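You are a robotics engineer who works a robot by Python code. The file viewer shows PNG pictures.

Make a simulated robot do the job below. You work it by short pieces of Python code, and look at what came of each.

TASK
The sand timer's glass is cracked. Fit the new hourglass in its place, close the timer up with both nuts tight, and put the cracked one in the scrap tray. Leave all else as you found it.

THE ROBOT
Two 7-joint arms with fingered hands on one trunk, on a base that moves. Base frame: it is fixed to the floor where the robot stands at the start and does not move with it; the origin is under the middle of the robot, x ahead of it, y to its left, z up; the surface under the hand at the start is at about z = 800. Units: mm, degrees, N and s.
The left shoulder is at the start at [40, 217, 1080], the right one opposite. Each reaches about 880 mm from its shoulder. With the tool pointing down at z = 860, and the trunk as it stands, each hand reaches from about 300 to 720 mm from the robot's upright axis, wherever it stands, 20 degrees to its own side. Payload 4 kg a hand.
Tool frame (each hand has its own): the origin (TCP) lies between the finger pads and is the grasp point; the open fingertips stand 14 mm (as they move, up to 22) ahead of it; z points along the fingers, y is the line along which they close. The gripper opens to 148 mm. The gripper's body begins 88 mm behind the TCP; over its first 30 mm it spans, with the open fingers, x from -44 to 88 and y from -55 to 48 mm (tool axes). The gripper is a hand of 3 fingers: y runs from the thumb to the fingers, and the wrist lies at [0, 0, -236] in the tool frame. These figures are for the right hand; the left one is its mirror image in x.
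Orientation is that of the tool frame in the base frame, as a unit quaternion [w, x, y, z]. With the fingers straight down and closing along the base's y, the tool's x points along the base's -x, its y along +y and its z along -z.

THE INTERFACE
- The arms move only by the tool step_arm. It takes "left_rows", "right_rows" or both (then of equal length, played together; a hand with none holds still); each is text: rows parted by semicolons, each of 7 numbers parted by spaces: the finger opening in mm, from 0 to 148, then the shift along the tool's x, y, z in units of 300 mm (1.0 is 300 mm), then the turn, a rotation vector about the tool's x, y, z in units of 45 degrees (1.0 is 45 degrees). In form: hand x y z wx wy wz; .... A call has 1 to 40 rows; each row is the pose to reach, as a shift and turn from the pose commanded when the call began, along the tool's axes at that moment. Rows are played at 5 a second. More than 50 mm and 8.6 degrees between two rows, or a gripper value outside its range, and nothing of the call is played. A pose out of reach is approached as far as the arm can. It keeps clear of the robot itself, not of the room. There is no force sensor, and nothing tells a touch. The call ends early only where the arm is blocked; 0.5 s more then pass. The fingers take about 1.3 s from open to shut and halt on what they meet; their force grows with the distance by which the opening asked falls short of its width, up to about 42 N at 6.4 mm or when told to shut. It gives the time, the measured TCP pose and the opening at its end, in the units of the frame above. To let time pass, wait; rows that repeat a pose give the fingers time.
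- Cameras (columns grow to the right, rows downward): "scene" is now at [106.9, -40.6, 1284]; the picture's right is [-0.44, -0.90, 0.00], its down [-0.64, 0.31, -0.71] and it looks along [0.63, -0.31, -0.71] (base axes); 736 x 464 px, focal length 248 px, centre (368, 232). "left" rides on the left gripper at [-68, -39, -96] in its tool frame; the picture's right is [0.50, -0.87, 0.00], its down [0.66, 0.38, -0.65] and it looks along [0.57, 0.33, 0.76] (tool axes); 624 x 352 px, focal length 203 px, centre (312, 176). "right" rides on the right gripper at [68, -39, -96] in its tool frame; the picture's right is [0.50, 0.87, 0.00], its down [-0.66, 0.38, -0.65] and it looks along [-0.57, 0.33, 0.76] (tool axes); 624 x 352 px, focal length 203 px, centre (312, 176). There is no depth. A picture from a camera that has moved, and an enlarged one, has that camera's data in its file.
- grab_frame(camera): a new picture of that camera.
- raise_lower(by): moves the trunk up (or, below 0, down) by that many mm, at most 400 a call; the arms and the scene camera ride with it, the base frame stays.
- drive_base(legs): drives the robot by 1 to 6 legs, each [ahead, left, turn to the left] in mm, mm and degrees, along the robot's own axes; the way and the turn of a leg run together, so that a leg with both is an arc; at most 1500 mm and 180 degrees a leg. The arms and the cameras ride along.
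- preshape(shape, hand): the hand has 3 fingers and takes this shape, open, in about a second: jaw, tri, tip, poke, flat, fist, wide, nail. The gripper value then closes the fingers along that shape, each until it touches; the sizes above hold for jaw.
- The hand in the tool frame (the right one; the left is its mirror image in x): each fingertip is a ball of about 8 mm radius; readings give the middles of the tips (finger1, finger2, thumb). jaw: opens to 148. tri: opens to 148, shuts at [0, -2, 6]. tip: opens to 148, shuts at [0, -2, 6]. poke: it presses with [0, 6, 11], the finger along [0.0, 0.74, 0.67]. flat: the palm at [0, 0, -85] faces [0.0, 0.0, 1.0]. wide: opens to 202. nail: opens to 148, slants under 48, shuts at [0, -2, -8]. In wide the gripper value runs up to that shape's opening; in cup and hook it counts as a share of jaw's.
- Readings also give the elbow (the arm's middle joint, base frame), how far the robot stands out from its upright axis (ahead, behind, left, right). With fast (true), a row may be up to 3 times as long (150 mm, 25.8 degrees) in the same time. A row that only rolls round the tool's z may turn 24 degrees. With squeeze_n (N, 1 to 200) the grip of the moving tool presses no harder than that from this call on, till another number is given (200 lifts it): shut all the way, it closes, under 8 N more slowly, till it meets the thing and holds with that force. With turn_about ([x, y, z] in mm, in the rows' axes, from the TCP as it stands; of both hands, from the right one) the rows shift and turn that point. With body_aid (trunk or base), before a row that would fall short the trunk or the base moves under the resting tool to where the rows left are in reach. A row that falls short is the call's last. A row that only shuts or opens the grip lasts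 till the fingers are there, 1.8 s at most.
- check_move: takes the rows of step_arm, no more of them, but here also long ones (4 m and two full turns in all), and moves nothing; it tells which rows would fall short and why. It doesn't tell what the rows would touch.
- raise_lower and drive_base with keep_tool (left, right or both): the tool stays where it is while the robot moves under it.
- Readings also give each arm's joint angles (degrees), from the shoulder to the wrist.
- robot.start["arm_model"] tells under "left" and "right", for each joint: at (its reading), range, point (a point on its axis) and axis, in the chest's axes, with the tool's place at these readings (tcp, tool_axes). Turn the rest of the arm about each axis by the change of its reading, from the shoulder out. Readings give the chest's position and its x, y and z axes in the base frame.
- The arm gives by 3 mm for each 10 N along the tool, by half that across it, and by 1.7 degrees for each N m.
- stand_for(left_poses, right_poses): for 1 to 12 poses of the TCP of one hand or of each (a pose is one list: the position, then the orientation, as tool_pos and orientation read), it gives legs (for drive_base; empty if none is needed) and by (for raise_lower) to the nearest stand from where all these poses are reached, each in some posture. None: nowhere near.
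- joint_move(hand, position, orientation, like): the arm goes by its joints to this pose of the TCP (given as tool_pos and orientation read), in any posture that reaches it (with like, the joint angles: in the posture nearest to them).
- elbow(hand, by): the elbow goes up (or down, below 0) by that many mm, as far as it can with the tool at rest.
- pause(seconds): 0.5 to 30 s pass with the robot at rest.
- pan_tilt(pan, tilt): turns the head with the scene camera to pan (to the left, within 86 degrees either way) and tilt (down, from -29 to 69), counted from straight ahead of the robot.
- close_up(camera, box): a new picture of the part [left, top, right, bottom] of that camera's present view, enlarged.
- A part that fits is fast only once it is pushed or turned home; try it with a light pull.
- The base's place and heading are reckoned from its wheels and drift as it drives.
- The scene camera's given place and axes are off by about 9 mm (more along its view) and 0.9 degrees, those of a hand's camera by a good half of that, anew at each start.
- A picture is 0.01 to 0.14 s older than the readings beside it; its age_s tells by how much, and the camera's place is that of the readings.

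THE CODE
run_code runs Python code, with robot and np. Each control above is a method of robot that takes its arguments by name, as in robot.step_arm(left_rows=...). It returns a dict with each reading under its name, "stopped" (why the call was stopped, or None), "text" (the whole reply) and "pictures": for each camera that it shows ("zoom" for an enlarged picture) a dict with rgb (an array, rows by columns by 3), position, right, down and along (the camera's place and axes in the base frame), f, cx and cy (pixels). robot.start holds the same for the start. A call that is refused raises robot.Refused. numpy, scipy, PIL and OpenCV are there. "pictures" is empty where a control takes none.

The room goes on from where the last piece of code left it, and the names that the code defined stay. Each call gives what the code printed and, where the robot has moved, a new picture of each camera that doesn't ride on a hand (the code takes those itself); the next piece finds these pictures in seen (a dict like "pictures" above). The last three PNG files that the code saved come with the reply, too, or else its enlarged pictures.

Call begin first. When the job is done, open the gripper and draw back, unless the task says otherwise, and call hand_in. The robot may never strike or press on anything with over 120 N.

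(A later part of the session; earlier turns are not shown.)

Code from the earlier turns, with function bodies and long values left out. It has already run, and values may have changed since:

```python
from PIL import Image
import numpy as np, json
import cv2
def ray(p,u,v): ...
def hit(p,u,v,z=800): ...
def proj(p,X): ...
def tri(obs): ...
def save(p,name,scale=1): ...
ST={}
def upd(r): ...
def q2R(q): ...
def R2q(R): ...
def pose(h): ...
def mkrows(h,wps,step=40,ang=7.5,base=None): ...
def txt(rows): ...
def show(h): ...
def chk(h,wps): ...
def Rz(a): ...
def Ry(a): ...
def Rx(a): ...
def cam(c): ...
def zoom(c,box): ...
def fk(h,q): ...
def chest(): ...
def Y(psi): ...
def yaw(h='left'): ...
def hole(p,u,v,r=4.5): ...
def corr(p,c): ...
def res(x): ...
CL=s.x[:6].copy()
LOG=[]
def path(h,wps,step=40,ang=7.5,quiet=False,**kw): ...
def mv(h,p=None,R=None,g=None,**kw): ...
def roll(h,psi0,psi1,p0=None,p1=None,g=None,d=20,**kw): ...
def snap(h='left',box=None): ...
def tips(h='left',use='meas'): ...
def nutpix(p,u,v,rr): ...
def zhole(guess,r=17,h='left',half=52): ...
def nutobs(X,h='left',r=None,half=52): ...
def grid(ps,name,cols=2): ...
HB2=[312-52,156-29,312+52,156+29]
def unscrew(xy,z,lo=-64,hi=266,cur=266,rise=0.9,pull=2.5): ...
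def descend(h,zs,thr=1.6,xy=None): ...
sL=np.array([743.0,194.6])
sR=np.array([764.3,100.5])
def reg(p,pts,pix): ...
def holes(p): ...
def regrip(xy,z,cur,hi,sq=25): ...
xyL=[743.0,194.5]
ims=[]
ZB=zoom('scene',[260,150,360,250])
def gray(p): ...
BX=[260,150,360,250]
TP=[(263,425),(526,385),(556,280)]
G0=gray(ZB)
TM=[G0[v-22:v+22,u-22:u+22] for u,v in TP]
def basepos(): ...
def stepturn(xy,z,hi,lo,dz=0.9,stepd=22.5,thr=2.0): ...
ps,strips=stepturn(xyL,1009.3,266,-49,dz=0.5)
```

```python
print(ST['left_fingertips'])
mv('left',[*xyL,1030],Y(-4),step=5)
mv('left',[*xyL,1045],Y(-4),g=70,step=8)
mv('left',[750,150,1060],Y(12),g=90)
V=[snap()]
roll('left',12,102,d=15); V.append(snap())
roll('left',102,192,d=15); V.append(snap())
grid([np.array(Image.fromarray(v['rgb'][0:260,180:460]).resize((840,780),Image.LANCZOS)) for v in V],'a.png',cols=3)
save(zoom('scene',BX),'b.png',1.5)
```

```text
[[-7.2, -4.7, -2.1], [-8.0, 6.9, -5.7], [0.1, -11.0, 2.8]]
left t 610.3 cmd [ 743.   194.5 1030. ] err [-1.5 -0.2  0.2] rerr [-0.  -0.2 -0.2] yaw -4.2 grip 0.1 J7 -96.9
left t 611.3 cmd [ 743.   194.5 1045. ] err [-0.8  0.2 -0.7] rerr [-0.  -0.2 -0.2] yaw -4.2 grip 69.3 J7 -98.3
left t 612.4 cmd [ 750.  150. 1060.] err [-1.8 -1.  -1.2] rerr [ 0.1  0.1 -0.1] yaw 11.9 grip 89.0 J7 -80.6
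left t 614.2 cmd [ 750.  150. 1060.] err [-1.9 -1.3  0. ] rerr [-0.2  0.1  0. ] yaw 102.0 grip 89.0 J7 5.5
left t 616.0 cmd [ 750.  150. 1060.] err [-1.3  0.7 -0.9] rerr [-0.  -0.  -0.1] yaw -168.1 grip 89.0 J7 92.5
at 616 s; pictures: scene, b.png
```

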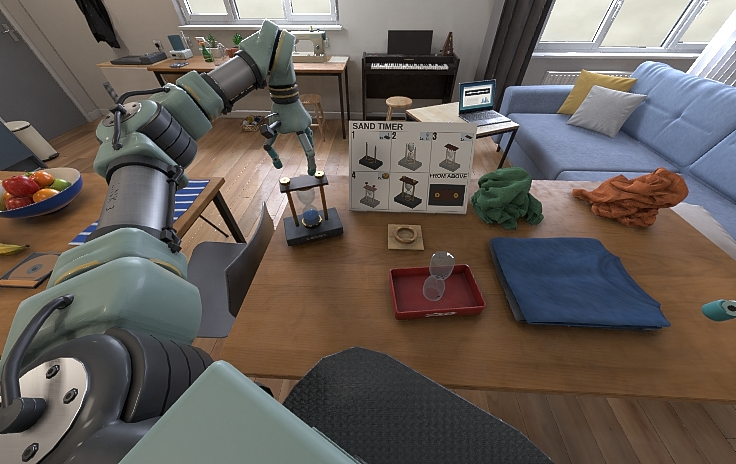

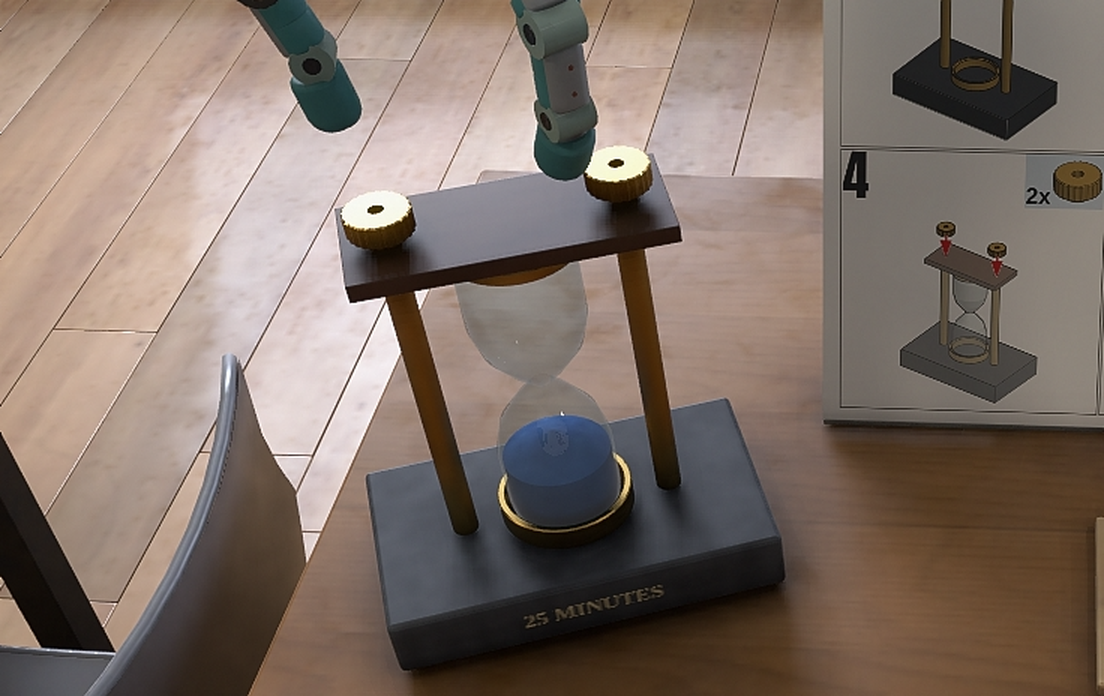

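```python
grid([np.array(Image.fromarray(v['rgb'][0:220,200:420]).resize((440,440),Image.LANCZOS)) for v in V],'a.png',cols=3)
for v in V:
    q=corr(v,CL); print((proj(q,[*sL,1007])-[200,0])*2,(proj(q,[*sR,1007])-[200,0])*2)
```

```text
[125.3 281.9] [343.4 160.1]
[164.8 128. ] [287.5 326.8]
[335.9 192. ] [128.3 302.6]
at 616 s; pictures: a.png
```

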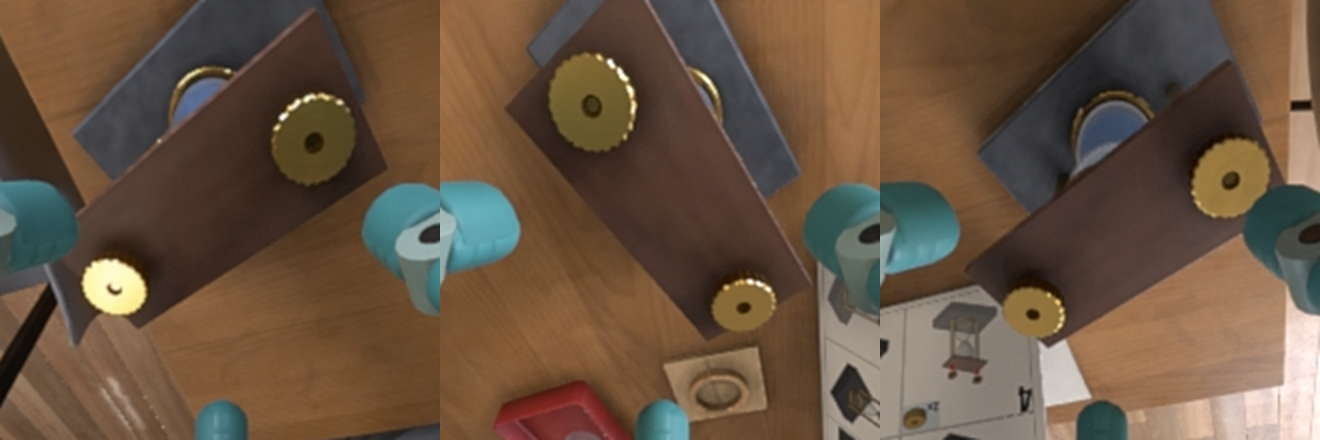

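```python
Q=[corr(v,CL) for v in V]
def o(i,u,v): return (Q[i],200+(u-440*i)/2,v/2)
XL,e=tri([o(0,114.5,287),o(1,592,105),o(2,1231,180)]); print(XL,e)
XR,e=tri([o(0,314,143),o(1,744,307),o(2,1033,314)]); print(XR,e)
d=XL-XR; print(np.degrees(np.arctan2(d[1],d[0])),np.linalg.norm(d))
def hole2(p,guess):
    g=cv2.GaussianBlur(p['rgb'].astype(np.float32)[:,:,:2].mean(2),(0,0),2)
    k=np.zeros((111,111),np.float32); yy,xx=np.mgrid[-55:56,-55:56]; rr=np.hypot(xx,yy/0.83)
    k[rr<28]=-1/np.sum(rr<28); m=(rr>38)&(rr<54); k[m]=1/m.sum()
    r=cv2.filter2D(np.log(g+5),-1,k); u,v=int(guess[0]),int(guess[1])
    w=r[max(v-70,0):v+70,u-70:u+70]; y,x=np.unravel_index(w.argmax(),w.shape)
    return x+u-70+.5,y+max(v-70,0)+.5
def centre(X,cur,ztop):
    mv('left',[*X[:2],1019],Y(cur),g=50,step=8,quiet=True)
    H=[];ims=[]
    for ps in (82,262):
        roll('left',cur,ps,d=18,quiet=True); cur=ps
        p=snap(box=[312-52,150-29,312+52,150+29]); q=corr(p,CL); uv=hole2(p,(300,176))
        H.append(hit(q,*uv,ztop)-p['tp']+p['cp']); print(ps,uv,hit(q,*uv,ztop),p['tp'])
        im=p['rgb'].copy(); cv2.circle(im,(int(uv[0]),int(uv[1])),3,(255,0,0),-1); ims.append(im)
    return np.mean(H,0),ims
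mv('left',[*XR[:2],1050],Y(192),g=50,quiet=True)
cR,ims=centre(XR,192,1008.5); print(cR)
grid(ims,'a.png')
```

```text
[ 741.2  201.2 1004.8] [np.float64(0.2), np.float64(0.5), np.float64(0.6)]
[ 773.2  109.1 1007.3] [np.float64(0.4), np.float64(0.6), np.float64(0.5)]
109.15387638597858 97.5394934936858
82 (np.float64(305.5), np.float64(174.5)) [ 773.7  108.8 1008.5] [ 772.1  110.5 1018.9]
262 (np.float64(304.5), np.float64(192.5)) [ 773.7  110.6 1008.5] [ 772.7  108.1 1019.4]
[ 774.5  109.5 1008.4]
at 623 s; pictures: scene, a.png
```

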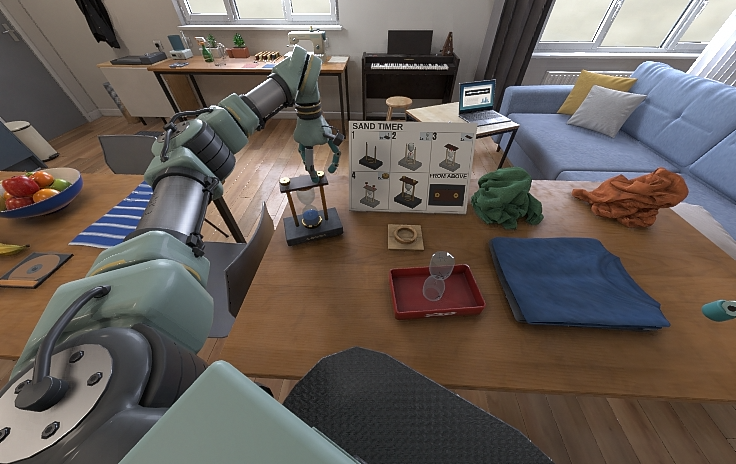

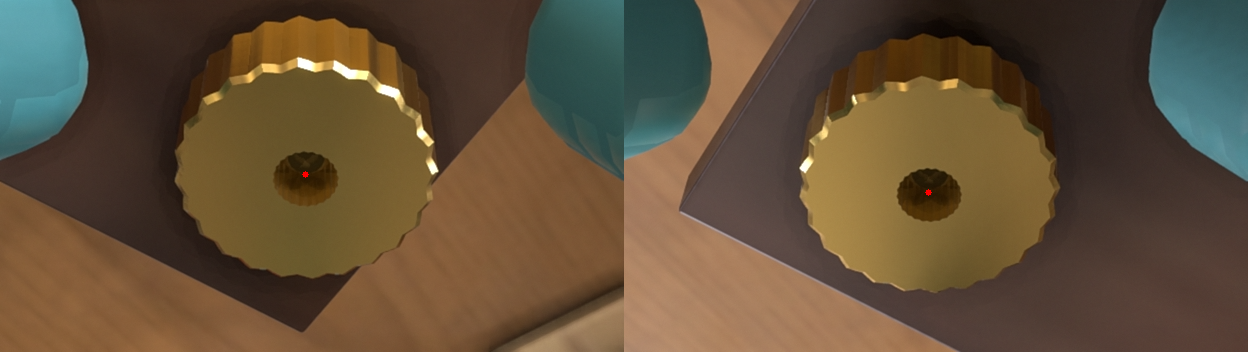

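```python
from scipy.ndimage import map_coordinates
def knurl(p):
    uv=np.array(hole2(p,(300,200)))
    rgb=p['rgb'].astype(np.float32)
    # refine hole centre
    u,v=hole(p,uv[0],uv[1]+2,33)
    f=p['f']; n=np.array([0,-0.654,0.757]); ax=np.array([1.,0,0]); ay=np.cross(n,ax)
    d=np.array([(u-p['cx'])/f,(v-p['cy'])/f,1]); c=d*(93.5/(d@n))
    th=np.radians(np.arange(0,360,0.5)); rr=np.arange(11.5,15.0,0.05)
    P=c+rr[:,None,None]*(np.cos(th)[None,:,None]*ax+np.sin(th)[None,:,None]*ay)
    U=p['cx']+f*P[...,0]/P[...,2]-.5; Vv=p['cy']+f*P[...,1]/P[...,2]-.5
    I=np.stack([map_coordinates(cv2.GaussianBlur(np.log(rgb[...,k]+8),(0,0),1.0),[Vv,U],order=1,mode='nearest') for k in range(3)],-1)
    Gm=np.linalg.norm(np.diff(I,axis=0),axis=-1); Gm=np.minimum(Gm,0.03)
    a=np.degrees(th); near=np.abs(((a-270+180)%360)-180)<35
    if Vv[0,540]>v: near=np.abs(((a-90+180)%360)-180)<35
    best=[]
    for ph in np.arange(0,15,0.5):
        tri_=np.abs(((a-ph)%15)-7.5)/7.5-0.5
        sc=max(map_coordinates(Gm,[r0+tri_[near]*0.75/0.05,np.nonzero(near)[0]],order=1).mean() for r0 in np.arange(8,50,1.0))
        best.append(sc)
    return np.array([u,v]),float(np.arange(0,15,0.5)[int(np.argmax(best))])
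def retemplate():
    global TP,TM
    p=zoom('scene',BX); g=gray(p); return p,g
ZB,G0=retemplate()
save(ZB,'b.png')
def stepturn2(xy,z,hi,lo,dz=0.9,stepd=22.5,thr=1.5,phthr=2.5,mvthr=7,verbose=True):
    b0,_=basepos(); ps=hi; strips=[]; n=int(round((hi-lo)/stepd))
    def strip(lbl):
        p=snap(box=HB2); im=p['rgb'][20:250,190:420].copy(); cv2.putText(im,lbl,(4,222),0,0.6,(255,255,255),2); strips.append(im); return knurl(p)
    h0,ph0=strip('%.0f'%ps); hp=h0; print('start',h0,ph0)
    for i in range(1,n+1):
        p2=hi-stepd*i
        roll('left',ps,p2,p1=[*xy,z-dz*(hi-p2)/330],d=7.6,quiet=True); ps=p2
        b,_=basepos(); h,ph=strip('%.0f'%ps); dph=(ph-ph0+7.5)%15-7.5
        print('%.1f'%ps,'base',b-b0,'hole',h-h0,'dph',dph,'err',LOG[-1][2],'rz %.1f'%LOG[-1][3][2],'grip',ST['left_grip_width'])
        if np.abs(b-b0).max()>thr or abs(dph)>=phthr or np.abs(h-hp).max()>mvthr: print('stop'); break
        hp=h
    return ps,strips
xyR=[774.4,109.5]
mv('left',[*xyR,1009.6],Y(262),g=42,step=4)
print(basepos()[0])
p=snap(box=HB2); print(knurl(p)); save(p,'a.png')
```

```text
left t 623.9 cmd [ 774.4  109.5 1009.6] err [-1.1 -1.7  0.4] rerr [ 0.   0.  -0.4] yaw -98.4 grip 41.2 J7 162.9
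[ -2.1   3.1  -6.2 -14.1]
(array([309.7, 205.3]), 12.0)
at 624 s; pictures: scene, b.png, a.png
```

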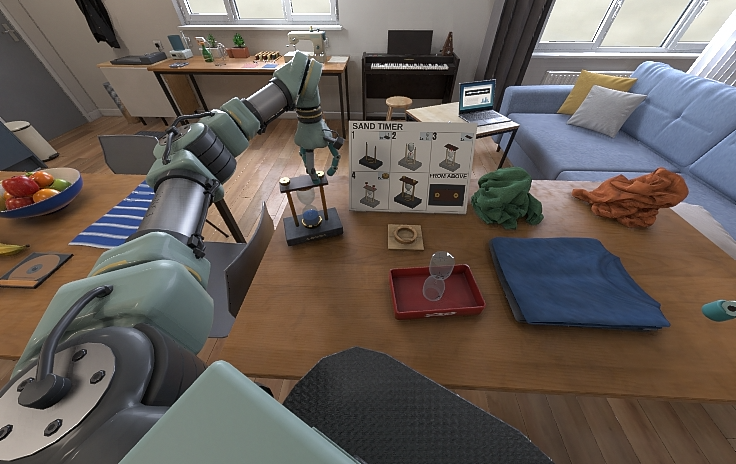

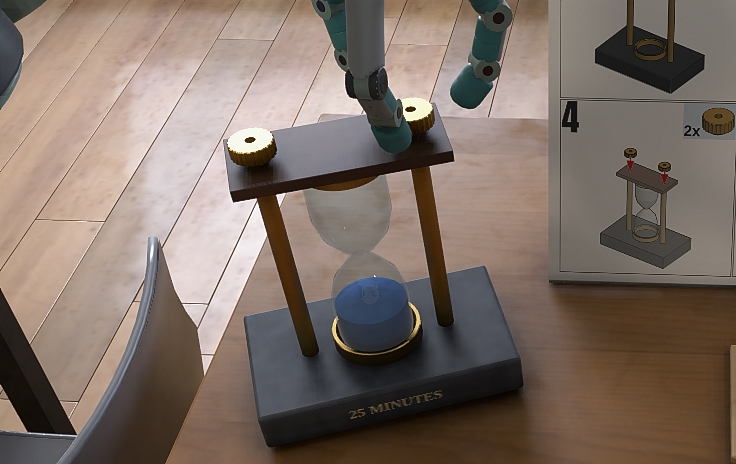

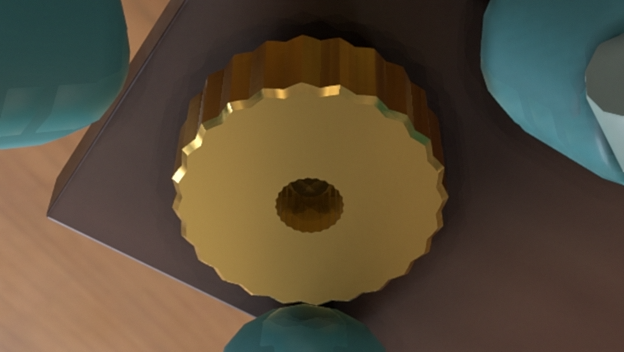

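```python
TP=[(263,430),(520,374),(556,278)]
TM=[G0[v-22:v+22,u-22:u+22] for u,v in TP]
mv('left',g=0,squeeze_n=25)
ps,strips=stepturn2(xyR,1009.4,262,-53,dz=0.8)
grid(strips,'a.png',cols=5)
```

```text
left t 625.7 cmd [ 774.4  109.5 1009.6] err [-0.4 -1.6 -1.8] rerr [-0.1 -0.1 -0.2] yaw -98.2 grip 21.2 J7 162.9
start [312.9 205.5] 11.5
239.5 base [ 0.   0.1 -0.  -0.1] hole [-2.3 -0.3] dph -0.5 err [-0.9 -1.5 -1.6] rz -0.0 grip 21.4
217.0 base [ 0.5 -0.3  0.2 -0.6] hole [-1.5  0.6] dph -0.5 err [-0.9 -1.5 -1.7] rz 0.1 grip 21.5
194.5 base [ 0.3 -0.6  0.2 -0.8] hole [-1.9  1.4] dph -0.5 err [-1.6 -0.7 -0.2] rz 0.1 grip 21.5
172.0 base [ 0.5 -0.3  0.1 -0.6] hole [-2.7  1.1] dph -0.5 err [-2.9  1.1  0.1] rz -0.0 grip 21.5
149.5 base [ 0.4 -0.8  0.1 -0.6] hole [-1.3 -0. ] dph -1.0 err [-2.9  1.4  0.1] rz 0.2 grip 21.5
127.0 base [ 0.5 -0.2  0.2 -0.3] hole [-1.8  1. ] dph -1.0 err [-1.8  1.4 -0.9] rz 0.0 grip 21.4
104.5 base [ 0.8 -0.4  0.1 -0.4] hole [-2.3  2.2] dph -1.0 err [-1.5  1.8 -0.9] rz 0.2 grip 21.4
82.0 base [ 0.9 -0.3  0.3 -0.4] hole [-2.8  1.6] dph -1.0 err [-1.6  1.5  0.2] rz 0.1 grip 21.4
59.5 base [ 0.5 -0.   0.2 -0.4] hole [-0.3  2.5] dph -1.0 err [-1.3  1.7  0.2] rz -0.2 grip 21.5
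37.0 base [ 0.4  0.2  0.1 -0.1] hole [-0.1  3.7] dph -2.0 err [-0.7  0.9 -0.3] rz 0.1 grip 21.5
14.5 base [ 0.2  0.2  0.2 -0.1] hole [ 1.3 -1.6] dph -1.0 err [-0.6  0.7 -0.1] rz -0.2 grip 21.5
-8.0 base [ 0.1  0.3  0.1 -0.2] hole [ 5.6 -1.3] dph -1.5 err [-0.2  0.5 -0.1] rz -0.4 grip 21.5
-30.5 base [ 0.1  0.3  0.1 -0.1] hole [ 2.7 -3.2] dph -1.5 err [ 1.1 -0.6 -1.2] rz -0.4 grip 21.5
-53.0 base [-0.2  0.3 -0.1 -0.1] hole [ 0.3 -2.6] dph -1.0 err [ 0.2 -0.4 -0. ] rz -0.2 grip 21.6
at 641 s; pictures: scene, a.png
```

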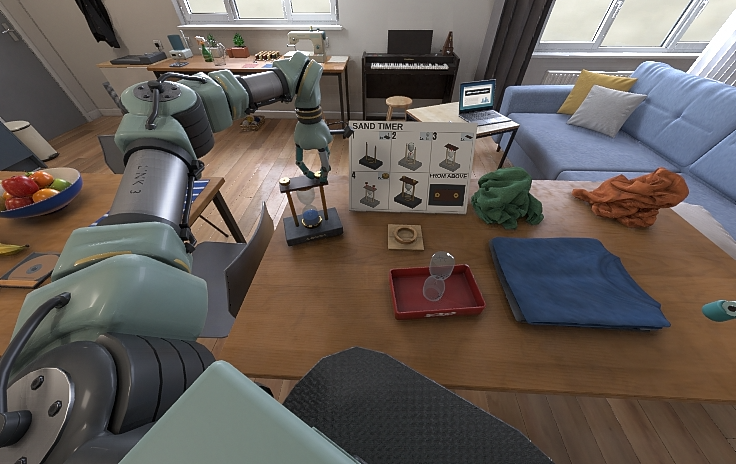

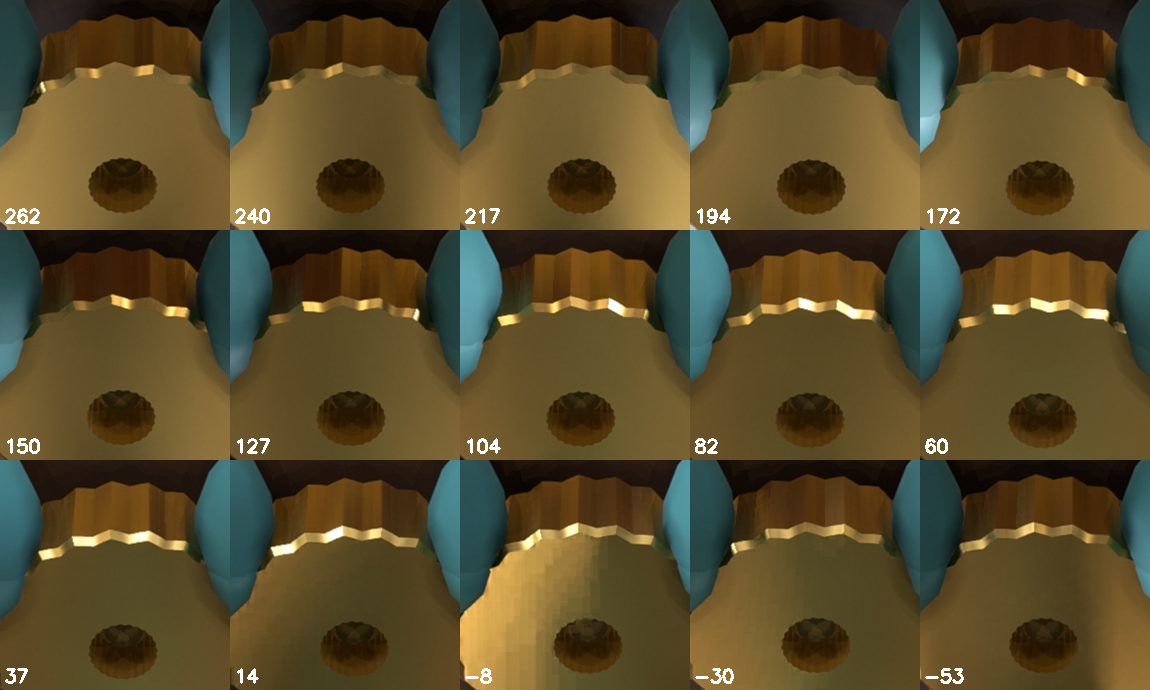

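```python
mv('left',g=42,quiet=True)
xyR=[774.3,109.7]
regrip(xyR,1009.0,-53,262)
ps,strips=stepturn2(xyR,1008.6,262,-58,dz=0.5,stepd=10,phthr=3.5,mvthr=8)
grid(strips[-10:],'a.png',cols=5)
```

```text
grip 23.8 err [-1.5  0.1 -2.3]
start [307.2 207.5] 12.0
252.0 base [0.1 0.1 0.1 0. ] hole [ 0.  -1.6] dph 0.5 err [-1.5  0.1 -1.8] rz -0.1 grip 23.8
242.0 base [0.  0.3 0.1 0. ] hole [ 0.5 -1.5] dph -2.0 err [-1.6  0.  -1.8] rz 0.2 grip 23.8
232.0 base [0.1 0.2 0.1 0.1] hole [-0.2 -1.4] dph -1.5 err [-1.7  0.1 -1.8] rz -0.0 grip 23.8
222.0 base [ 0.   0.1 -0.   0. ] hole [-1.  -1.2] dph -1.5 err [-1.8  0.1 -1.7] rz -0.2 grip 23.8
212.0 base [-0.1  0.3 -0.   0. ] hole [-1.5 -1.4] dph -1.0 err [-1.9  0.2 -1.8] rz -0.1 grip 23.8
202.0 base [-0.   0.2  0.   0. ] hole [-1.5 -1.7] dph -1.0 err [-2.   0.3 -1.8] rz -0.1 grip 23.8
192.0 base [-0.   0.2  0.  -0. ] hole [-1.9 -1.1] dph -1.0 err [-1.4 -0.2 -0.8] rz -0.1 grip 23.8
182.0 base [ 0.1 -0.3 -0.  -0.4] hole [-1.2 -2.2] dph -0.5 err [-0.9  0.  -0.7] rz -0.2 grip 23.8
172.0 base [ 0.2 -0.3 -0.1 -0.5] hole [-0.3 -2.3] dph -1.5 err [-1.2  0.8 -1.1] rz 0.1 grip 23.9
162.0 base [ 0.1  0.1 -0.1 -0.1] hole [-0.3 -2.3] dph -1.5 err [-0.9 -0.1 -2. ] rz 0.1 grip 23.9
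152.0 base [ 0.1 -0.2 -0.  -0. ] hole [-0.8 -1.7] dph -2.0 err [-0.9  0.  -2.1] rz 0.1 grip 23.9
142.0 base [ 0.1 -0.2 -0.  -0. ] hole [-0.4 -1.8] dph -2.5 err [-0.9  0.2 -2. ] rz 0.1 grip 23.9
132.0 base [-0. -0. -0. -0.] hole [ 0.5 -0.9] dph -2.5 err [-1.1  0.3 -2.1] rz 0.2 grip 23.9
122.0 base [-0.  -0.2 -0.1 -0.1] hole [ 0.1 -0.2] dph -2.5 err [-1.3 -0.1 -1.4] rz 0.4 grip 23.8
112.0 base [ 0.1 -0.1  0.  -0.2] hole [1.1 0.9] dph -3.5 err [-1.7  0.  -1.5] rz -0.1 grip 23.8
stop
at 662 s; pictures: scene, a.png
```

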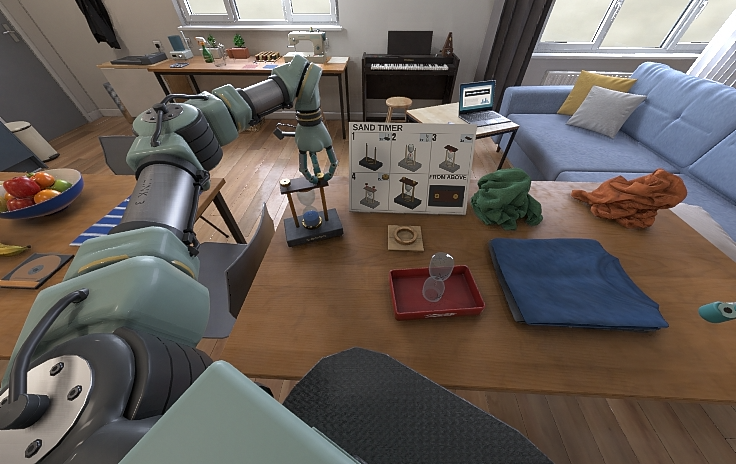

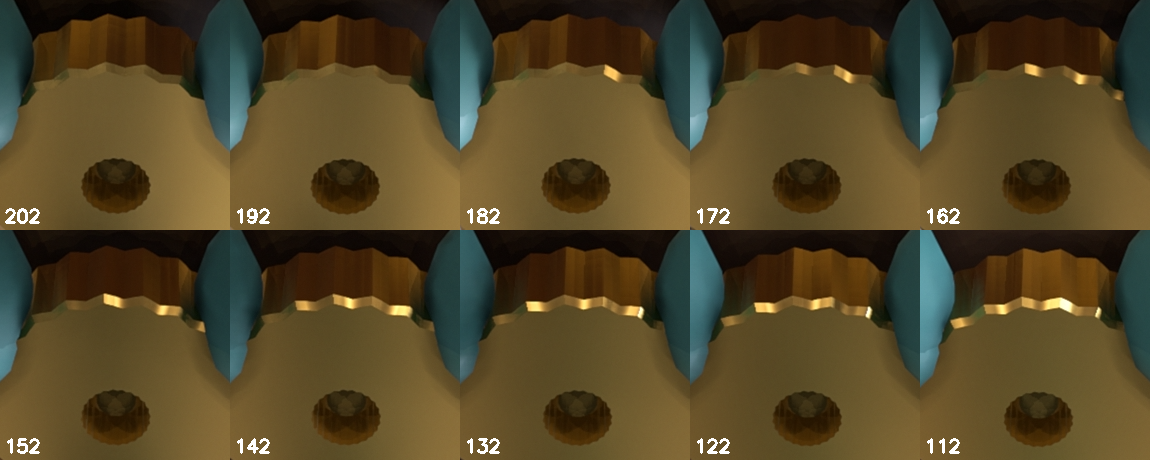

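```python
ps,strips=stepturn2(xyR,1008.2,ps,-53,dz=0.4,stepd=5,phthr=4.5,mvthr=6)
grid(strips[-10:],'a.png',cols=5); print(ST['left_fingertips'])
```

```text
start [308.3 208.5] 8.5
107.0 base [-0.   0.4 -0.1  0.2] hole [0.3 0.1] dph 0.0 err [-1.6  0.  -1.3] rz 0.1 grip 23.8
102.0 base [ 0.  -0.1 -0.1  0.1] hole [-0.9  0.2] dph 0.0 err [-1.2  0.1 -1.3] rz 0.2 grip 23.8
97.0 base [-0.   0.1 -0.2 -0.2] hole [-0.6 -0.4] dph 0.0 err [-0.9  0.3 -1.2] rz 0.1 grip 23.8
92.0 base [ 0.  -0.2 -0.1  0. ] hole [-0.4 -1.2] dph 0.5 err [-1.3  0.1 -1.3] rz 0.1 grip 23.8
87.0 base [ 0.   0.2 -0.1 -0. ] hole [-0.9 -2.2] dph 0.0 err [-1.   0.1 -1.2] rz 0.3 grip 23.8
82.0 base [-0.   0.2 -0.1 -0.1] hole [ 2.  -0.4] dph -2.0 err [-1.2  0.4 -1.3] rz 0.3 grip 23.6
77.0 base [ 0.4 -0.1  0.1 -0.1] hole [-0.5 -1. ] dph -1.0 err [-1.   0.1 -1.3] rz 0.2 grip 23.6
72.0 base [ 0.2 -0.   0.1 -0. ] hole [ 0.4 -1. ] dph -1.0 err [-1.   0.1 -1.3] rz 0.4 grip 23.6
67.0 base [ 0.2  0.1  0.1 -0. ] hole [ 0.4 -0.9] dph -1.0 err [-1.   0.2 -1.2] rz 0.3 grip 23.6
62.0 base [0.2 0.  0.1 0. ] hole [ 0.1 -0.2] dph -2.5 err [-0.9  0.1 -1.3] rz 0.0 grip 23.6
57.0 base [0.1 0.1 0.1 0.2] hole [-0.1 -2.2] dph 7.0 err [-0.9  0.1 -1.2] rz 0.2 grip 23.6
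stop
[[-13.3, 10.5, 4.5], [16.5, 7.0, 4.9], [-0.2, -17.6, 4.9]]
at 669 s; pictures: scene, a.png
```

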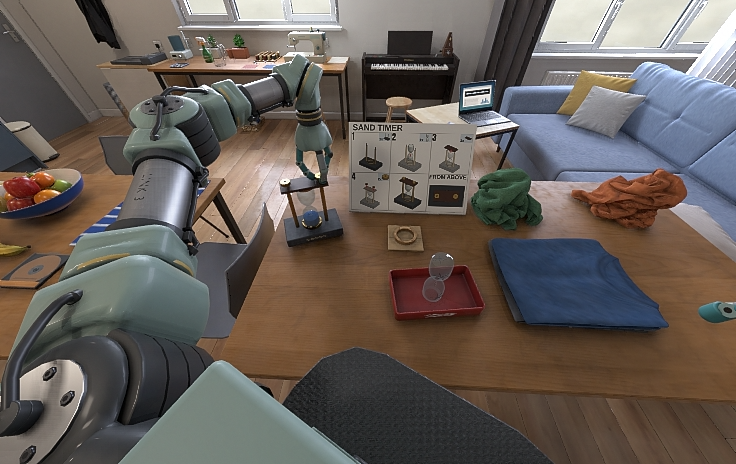

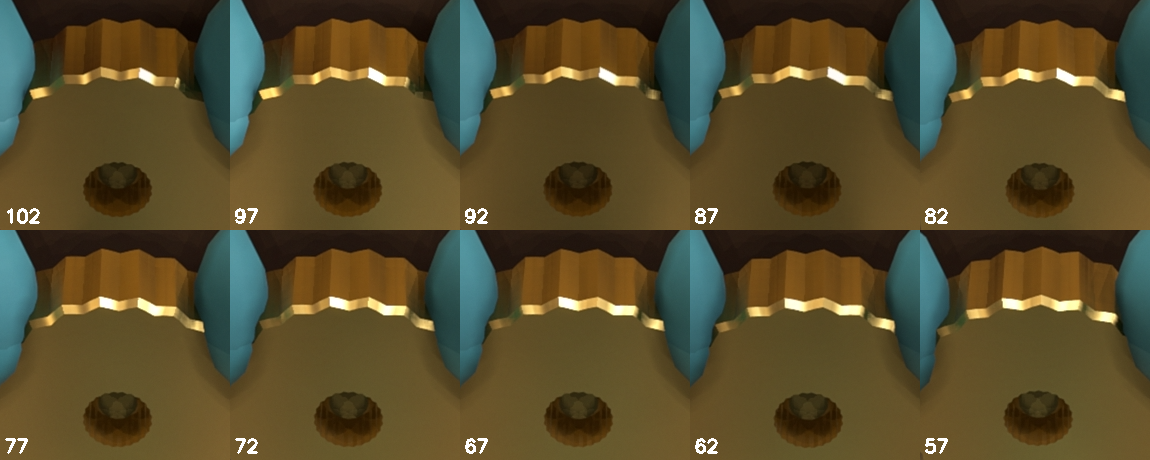

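```python
def snug(xy,z,ps,n=4,d=4):
    b0,_=basepos(); p=snap(box=HB2); h0,ph0=knurl(p); ims=[p]; php=ph0
    for i in range(n):
        mv('left',[*xy,z],Y(ps-d),quiet=True); ps-=d
        p=snap(box=HB2); h,ph=knurl(p); b,_=basepos(); ims.append(p)
        dph=(ph-php+9)%15-9; php=ph
        print(ps,'lag',dph,'hole',h-h0,'base',b-b0,'err',LOG[-1][2],'rz %.1f'%LOG[-1][3][2],ST['left_grip_width'],ST['left_fingertips'])
        if np.abs(h-h0).max()>7 or np.abs(b-b0).max()>1.5: print('stop'); break
    return ps,ims
ps,ims=snug(xyR,1007.8,ps,n=4)
grid(ims,'a.png')
```

```text
53 lag -0.5 hole [ 0.6 -2.6] base [-0.2  0.1 -0.1  0.1] err [-1.3 -0.1 -1. ] rz 0.3 23.9 [[-13.3, 10.5, 4.5], [16.5, 7.0, 4.9], [-0.2, -17.6, 4.9]]
49 lag 1.0 hole [-2.7 -5. ] base [ 0.1  0.2 -0.1 -0.1] err [-1.3 -0.5 -0.9] rz 0.3 23.7 [[-15.4, 9.8, 4.7], [15.1, 7.9, 5.3], [-0.2, -17.6, 4.9]]
45 lag 0.5 hole [-3.4 -6.7] base [-0.   0.1 -0.1 -0.1] err [-1.4 -0.5 -0.8] rz 0.4 23.7 [[-14.6, 9.3, 5.3], [15.1, 7.9, 5.3], [-0.2, -17.6, 4.9]]
41 lag 0.5 hole [-3.1 -7.6] base [-0.   0.1 -0.1 -0.1] err [-1.5 -0.5 -0.8] rz 0.5 23.7 [[-14.6, 9.3, 5.3], [15.1, 7.9, 5.3], [-0.2, -17.6, 4.9]]
stop
at 672 s; pictures: scene, a.png
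```

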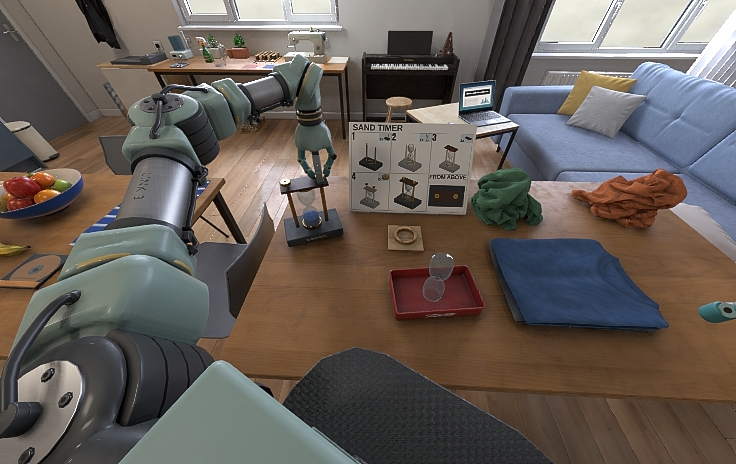

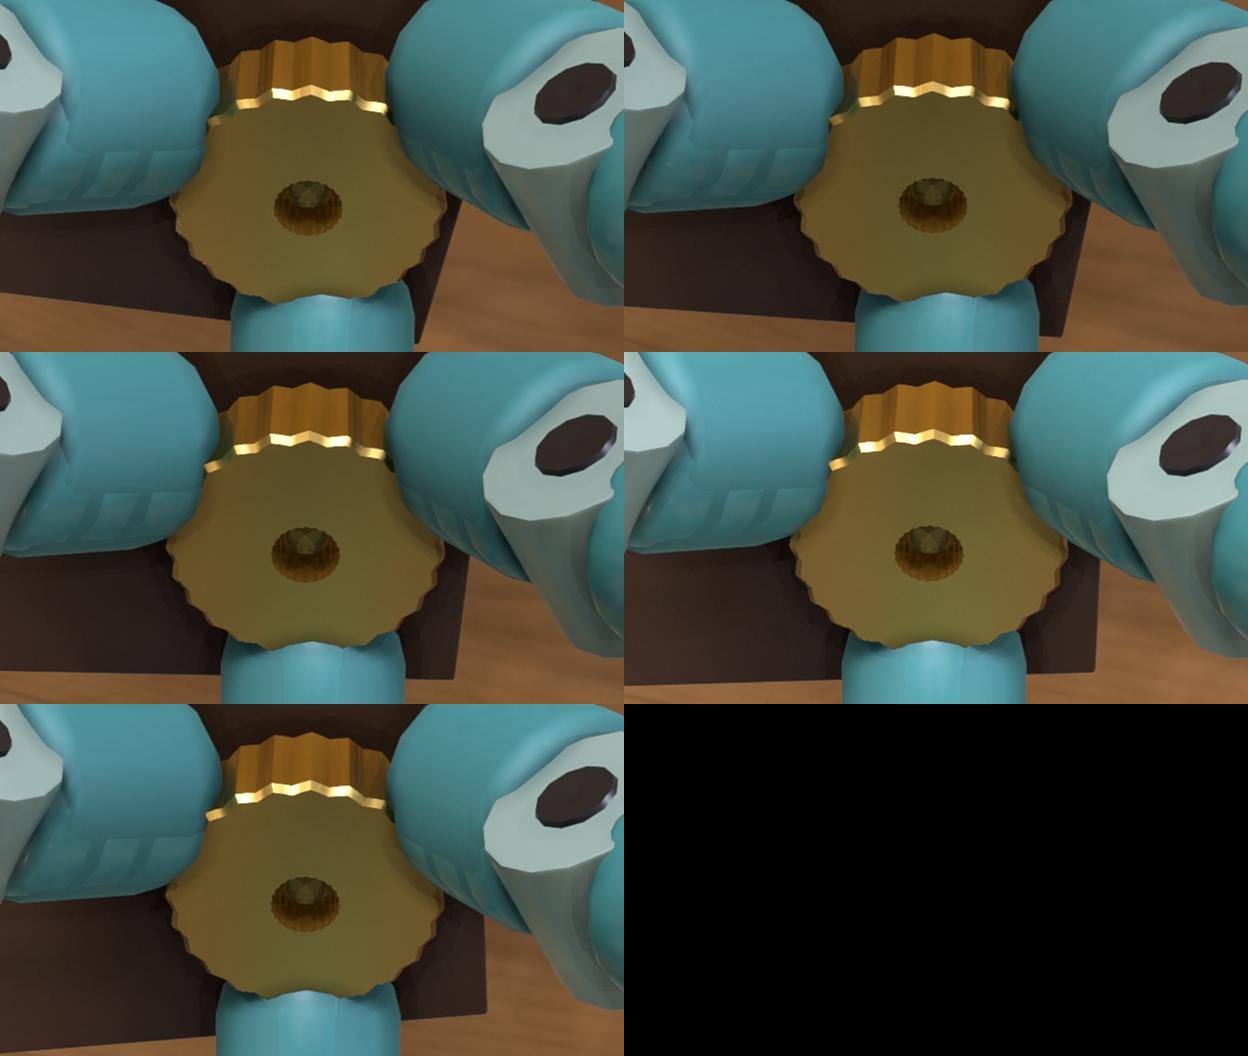

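```python
def snug(xy,z,ps,n=15,d=4,maxlag=14,creep=9,sq=None):
    b0,_=basepos(); p=snap(box=HB2); h0,ph0=knurl(p); ims=[p]; php=ph0; lag=0; ps0=ps
    print('start',h0,ph0)
    for i in range(n):
        mv('left',[*xy,z],Y(ps-d),quiet=True); ps-=d
        p=snap(box=HB2); h,ph=knurl(p); b,_=basepos(); ims.append(p)
        dph=(ph-php+9.5)%15-9.5; php=ph; lag-=dph
        print(ps,'lag %.1f'%lag,'nut turned %.1f'%(ps0-ps-lag),'hole',h-h0,'base',b-b0,'ez %.1f'%LOG[-1][2][2],'rz %.1f'%LOG[-1][3][2],ST['left_grip_width'])
        if np.abs(h-h0).max()>creep or np.abs(b-b0).max()>1.5 or lag>maxlag: print('stop'); break
    return ps,ims
mv('left',[*xyR,1007.8],Y(ps+3),quiet=True)
mv('left',g=42,quiet=True)
mv('left',[*xyR,1009],Y(ps+3),quiet=True)
roll('left',ps+3,110,d=15,quiet=True)
mv('left',[*xyR,1008.2],Y(110),quiet=True)
a=snap(box=HB2); print(knurl(a))
mv('left',g=0,squeeze_n=35); print(ST['left_fingertips'])
ps,ims=snug(xyR,1007.5,110)
grid([a,ims[0],ims[-2],ims[-1]],'a.png')
```

```text
(array([295.9, 195.1]), 10.5)
left t 679.1 cmd [ 774.3  109.7 1008.2] err [-0.3  0.3 -0.5] rerr [ 0.1  0.2 -0.2] yaw 109.8 grip 23.2 J7 20.4
[[-15.3, 10.0, 4.2], [15.9, 9.4, 4.0], [0.2, -17.4, 4.5]]
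start [292.  202.6] 10.5
106 lag 3.5 nut turned 0.5 hole [2.2 4. ] base [ 0.2 -0.2  0.1  0. ] ez 0.0 rz -0.1 23.2
102 lag 7.5 nut turned 0.5 hole [3.1 9.4] base [ 0.2 -0.2  0.2  0. ] ez -0.4 rz 0.0 23.6
stop
at 681 s; pictures: scene, a.png
```

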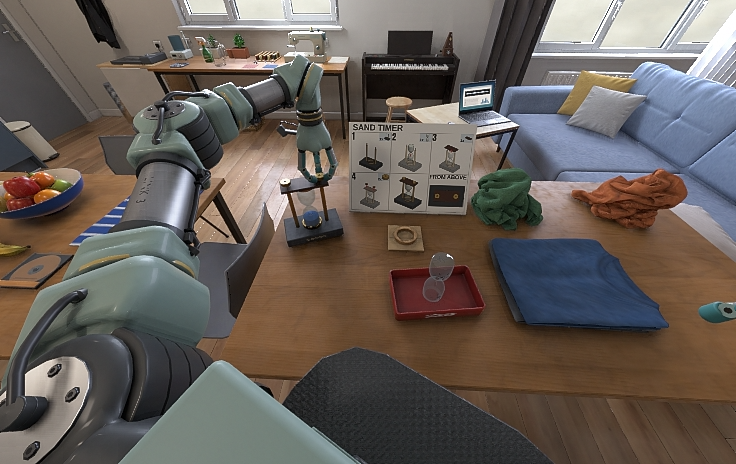

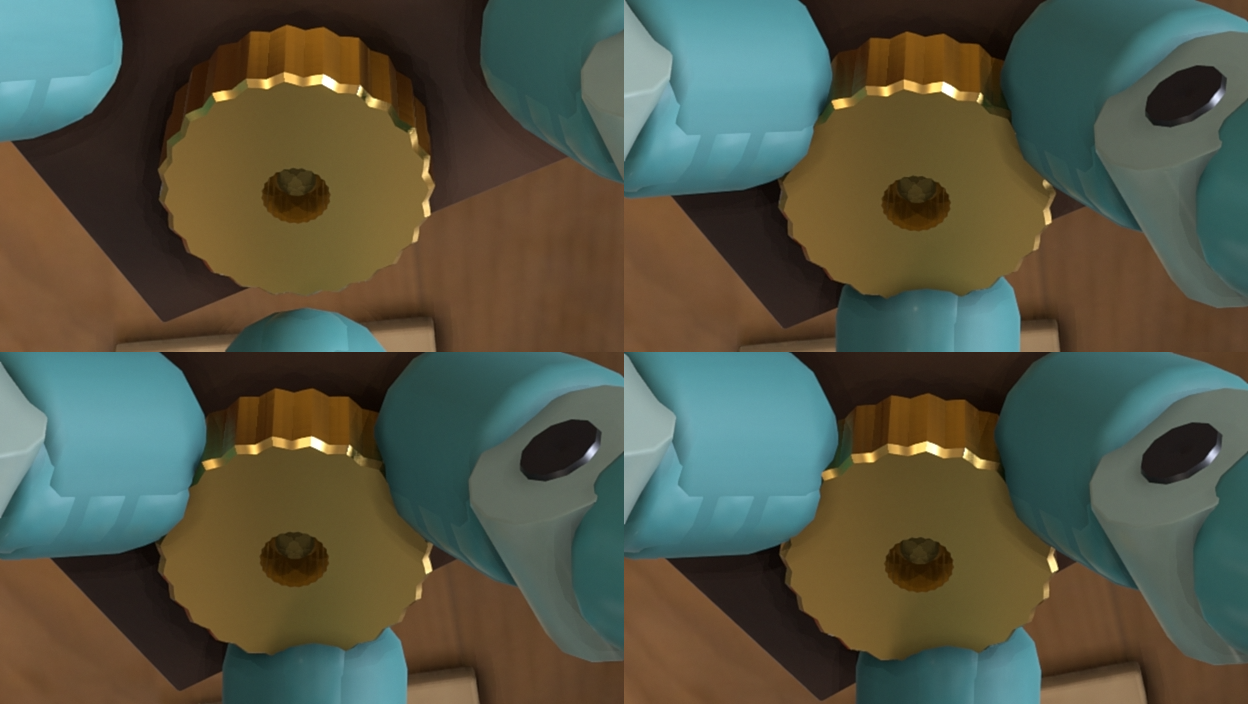

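```python
def snug(xy,z,ps,n=15,d=4,maxlag=14,creep=9):
    b0,_=basepos(); p=snap(box=HB2); h0,ph0=knurl(p); ims=[p]; php=ph0; lag=0; ps0=ps; vmax=h0[1]
    print('start',h0,ph0)
    for i in range(n):
        mv('left',[*xy,z],Y(ps-d),quiet=True); ps-=d
        p=snap(box=HB2); h,ph=knurl(p); b,_=basepos(); ims.append(p); vmax=max(vmax,h[1])
        dph=(ph-php+9.5)%15-9.5; php=ph; lag-=dph
        print(ps,'lag %.1f'%lag,'nut turned %.1f'%(ps0-ps-lag),'hole',h-h0,'base',b-b0,'ez %.1f'%LOG[-1][2][2],'rz %.1f'%LOG[-1][3][2],ST['left_grip_width'])
        if vmax-h[1]>creep or abs(h[0]-h0[0])>14 or np.abs(b-b0).max()>1.5 or lag>maxlag: print('stop'); break
    return ps,ims
ps,ims=snug(xyR,1007.5,ps,n=14,maxlag=16)
print(ST['left_fingertips'])
grid([ims[0],ims[len(ims)//2],ims[-2],ims[-1]],'a.png')
```

```text
start [295.1 212. ] 3.0
98 lag 3.0 nut turned 1.0 hole [1.9 2.1] base [-0.1  0.1 -0.2 -0.1] ez -0.4 rz 0.4 23.5
94 lag 6.5 nut turned 1.5 hole [3.1 4.4] base [-0.1  0.1 -0.1 -0.1] ez -0.9 rz 0.5 23.6
90 lag 5.0 nut turned 7.0 hole [1.5 1.5] base [-0.  -0.   0.   0.1] ez -0.9 rz 0.5 23.6
86 lag 2.5 nut turned 13.5 hole [0.6 0.3] base [-0.1  0.  -0.   0.2] ez -0.5 rz 0.4 23.6
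82 lag 3.5 nut turned 16.5 hole [0.1 1.2] base [-0.2 -0.1 -0.1  0.2] ez -0.5 rz 0.4 23.6
78 lag 2.0 nut turned 22.0 hole [-1.3 -0.1] base [-0.2  0.6 -0.1  0.2] ez -0.5 rz 0.5 23.6
74 lag 3.5 nut turned 24.5 hole [-2.4  0.6] base [-0.6  0.2 -0.3  0.7] ez -1.4 rz 0.5 23.6
70 lag 4.0 nut turned 28.0 hole [-3.1  3.8] base [-0.2  0.1 -0.1  0.5] ez -1.5 rz 0.5 23.6
66 lag 3.0 nut turned 33.0 hole [-2.3  2.3] base [-0.6  0.2 -0.2  0.7] ez -1.4 rz 0.6 23.6
62 lag 6.0 nut turned 34.0 hole [-2.   2.7] base [-0.9 -0.1 -0.2  1.4] ez -1.4 rz 0.5 23.6
58 lag 6.5 nut turned 37.5 hole [-3.7  4.1] base [-0.7 -0.  -0.2  1.4] ez -1.4 rz 0.7 23.6
54 lag 8.0 nut turned 40.0 hole [-2.8  5.3] base [-0.7 -0.2 -0.1  1.3] ez -1.4 rz 0.6 23.6
50 lag 8.5 nut turned 43.5 hole [-2.7  6.1] base [-0.7 -0.2 -0.1  1.2] ez -1.4 rz 0.7 23.6
46 lag 8.5 nut turned 47.5 hole [-3.   5.9] base [-0.7 -0.3 -0.1  1.3] ez -0.5 rz 0.9 23.6
[[-15.3, 8.8, 5.1], [17.0, 7.8, 4.1], [-0.3, -16.0, 4.0]]
at 690 s; pictures: scene, a.png
```

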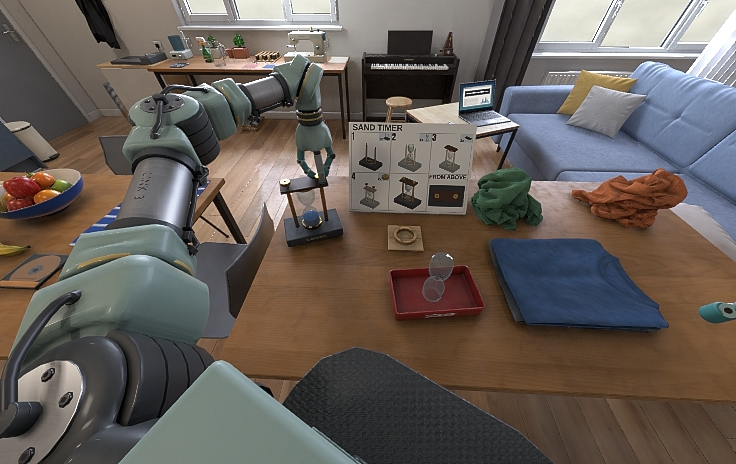

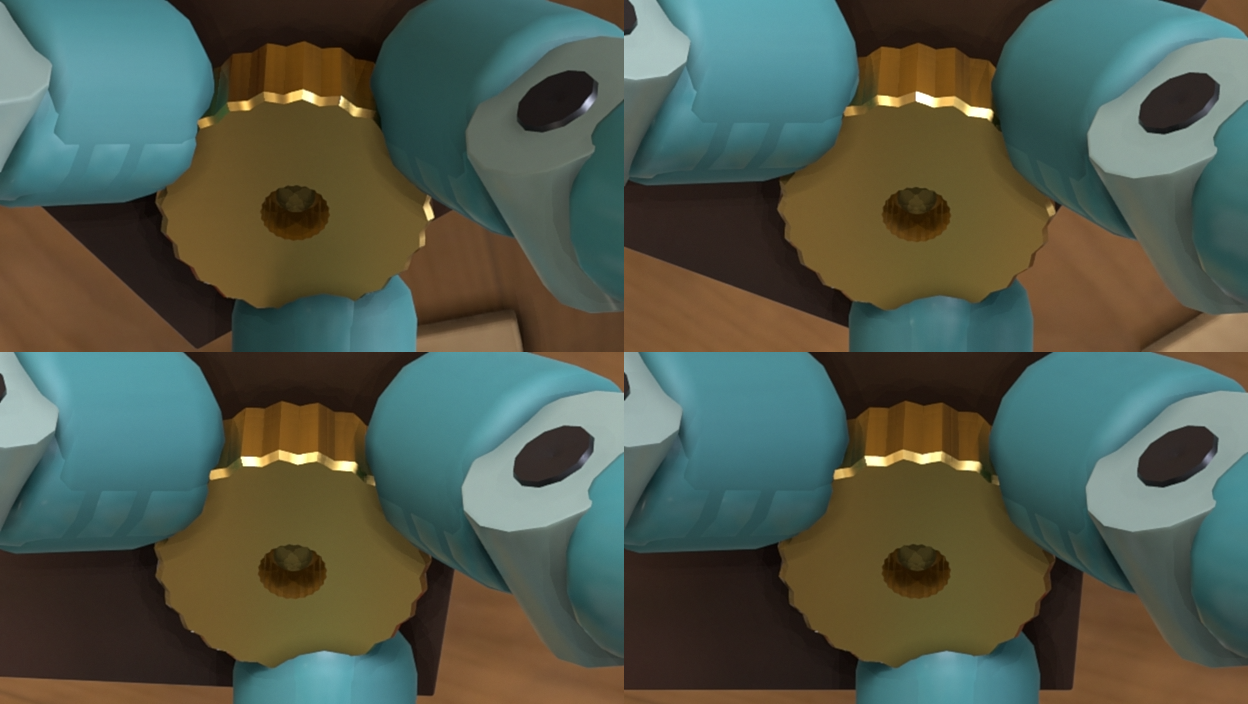

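```python
ps,ims=snug(xyR,1007.5,ps,n=12,maxlag=12)
print(ST['left_fingertips'])
grid([ims[0],ims[len(ims)//2],ims[-2],ims[-1]],'a.png'); save(zoom('scene',BX),'b.png',1.5)
```

```text
start [292.1 217.9] 9.5
42 lag 0.0 nut turned 4.0 hole [-1.1 -0.5] base [-0.1  0.2 -0.1  0.1] ez -0.4 rz 0.6 23.4
38 lag 1.5 nut turned 6.5 hole [-2.4 -0.9] base [-0.   0.1 -0.   0.1] ez -0.4 rz 0.5 23.5
34 lag 1.0 nut turned 11.0 hole [-3.5 -3.2] base [-0.1  0.1 -0.  -0. ] ez 0.0 rz 0.9 23.2
30 lag 0.5 nut turned 15.5 hole [-2.6 -4.4] base [-0.8  0.1 -0.5  0.8] ez 0.0 rz 0.9 23.3
26 lag 0.5 nut turned 19.5 hole [-18.6   1.3] base [ 2.7 -1.8  0.9 -4.3] ez 0.0 rz 0.6 22.8
stop
[[-18.5, 2.9, 3.2], [16.7, 9.0, 5.4], [-0.1, -15.0, 4.2]]
at 694 s; pictures: scene, a.png, b.png
```

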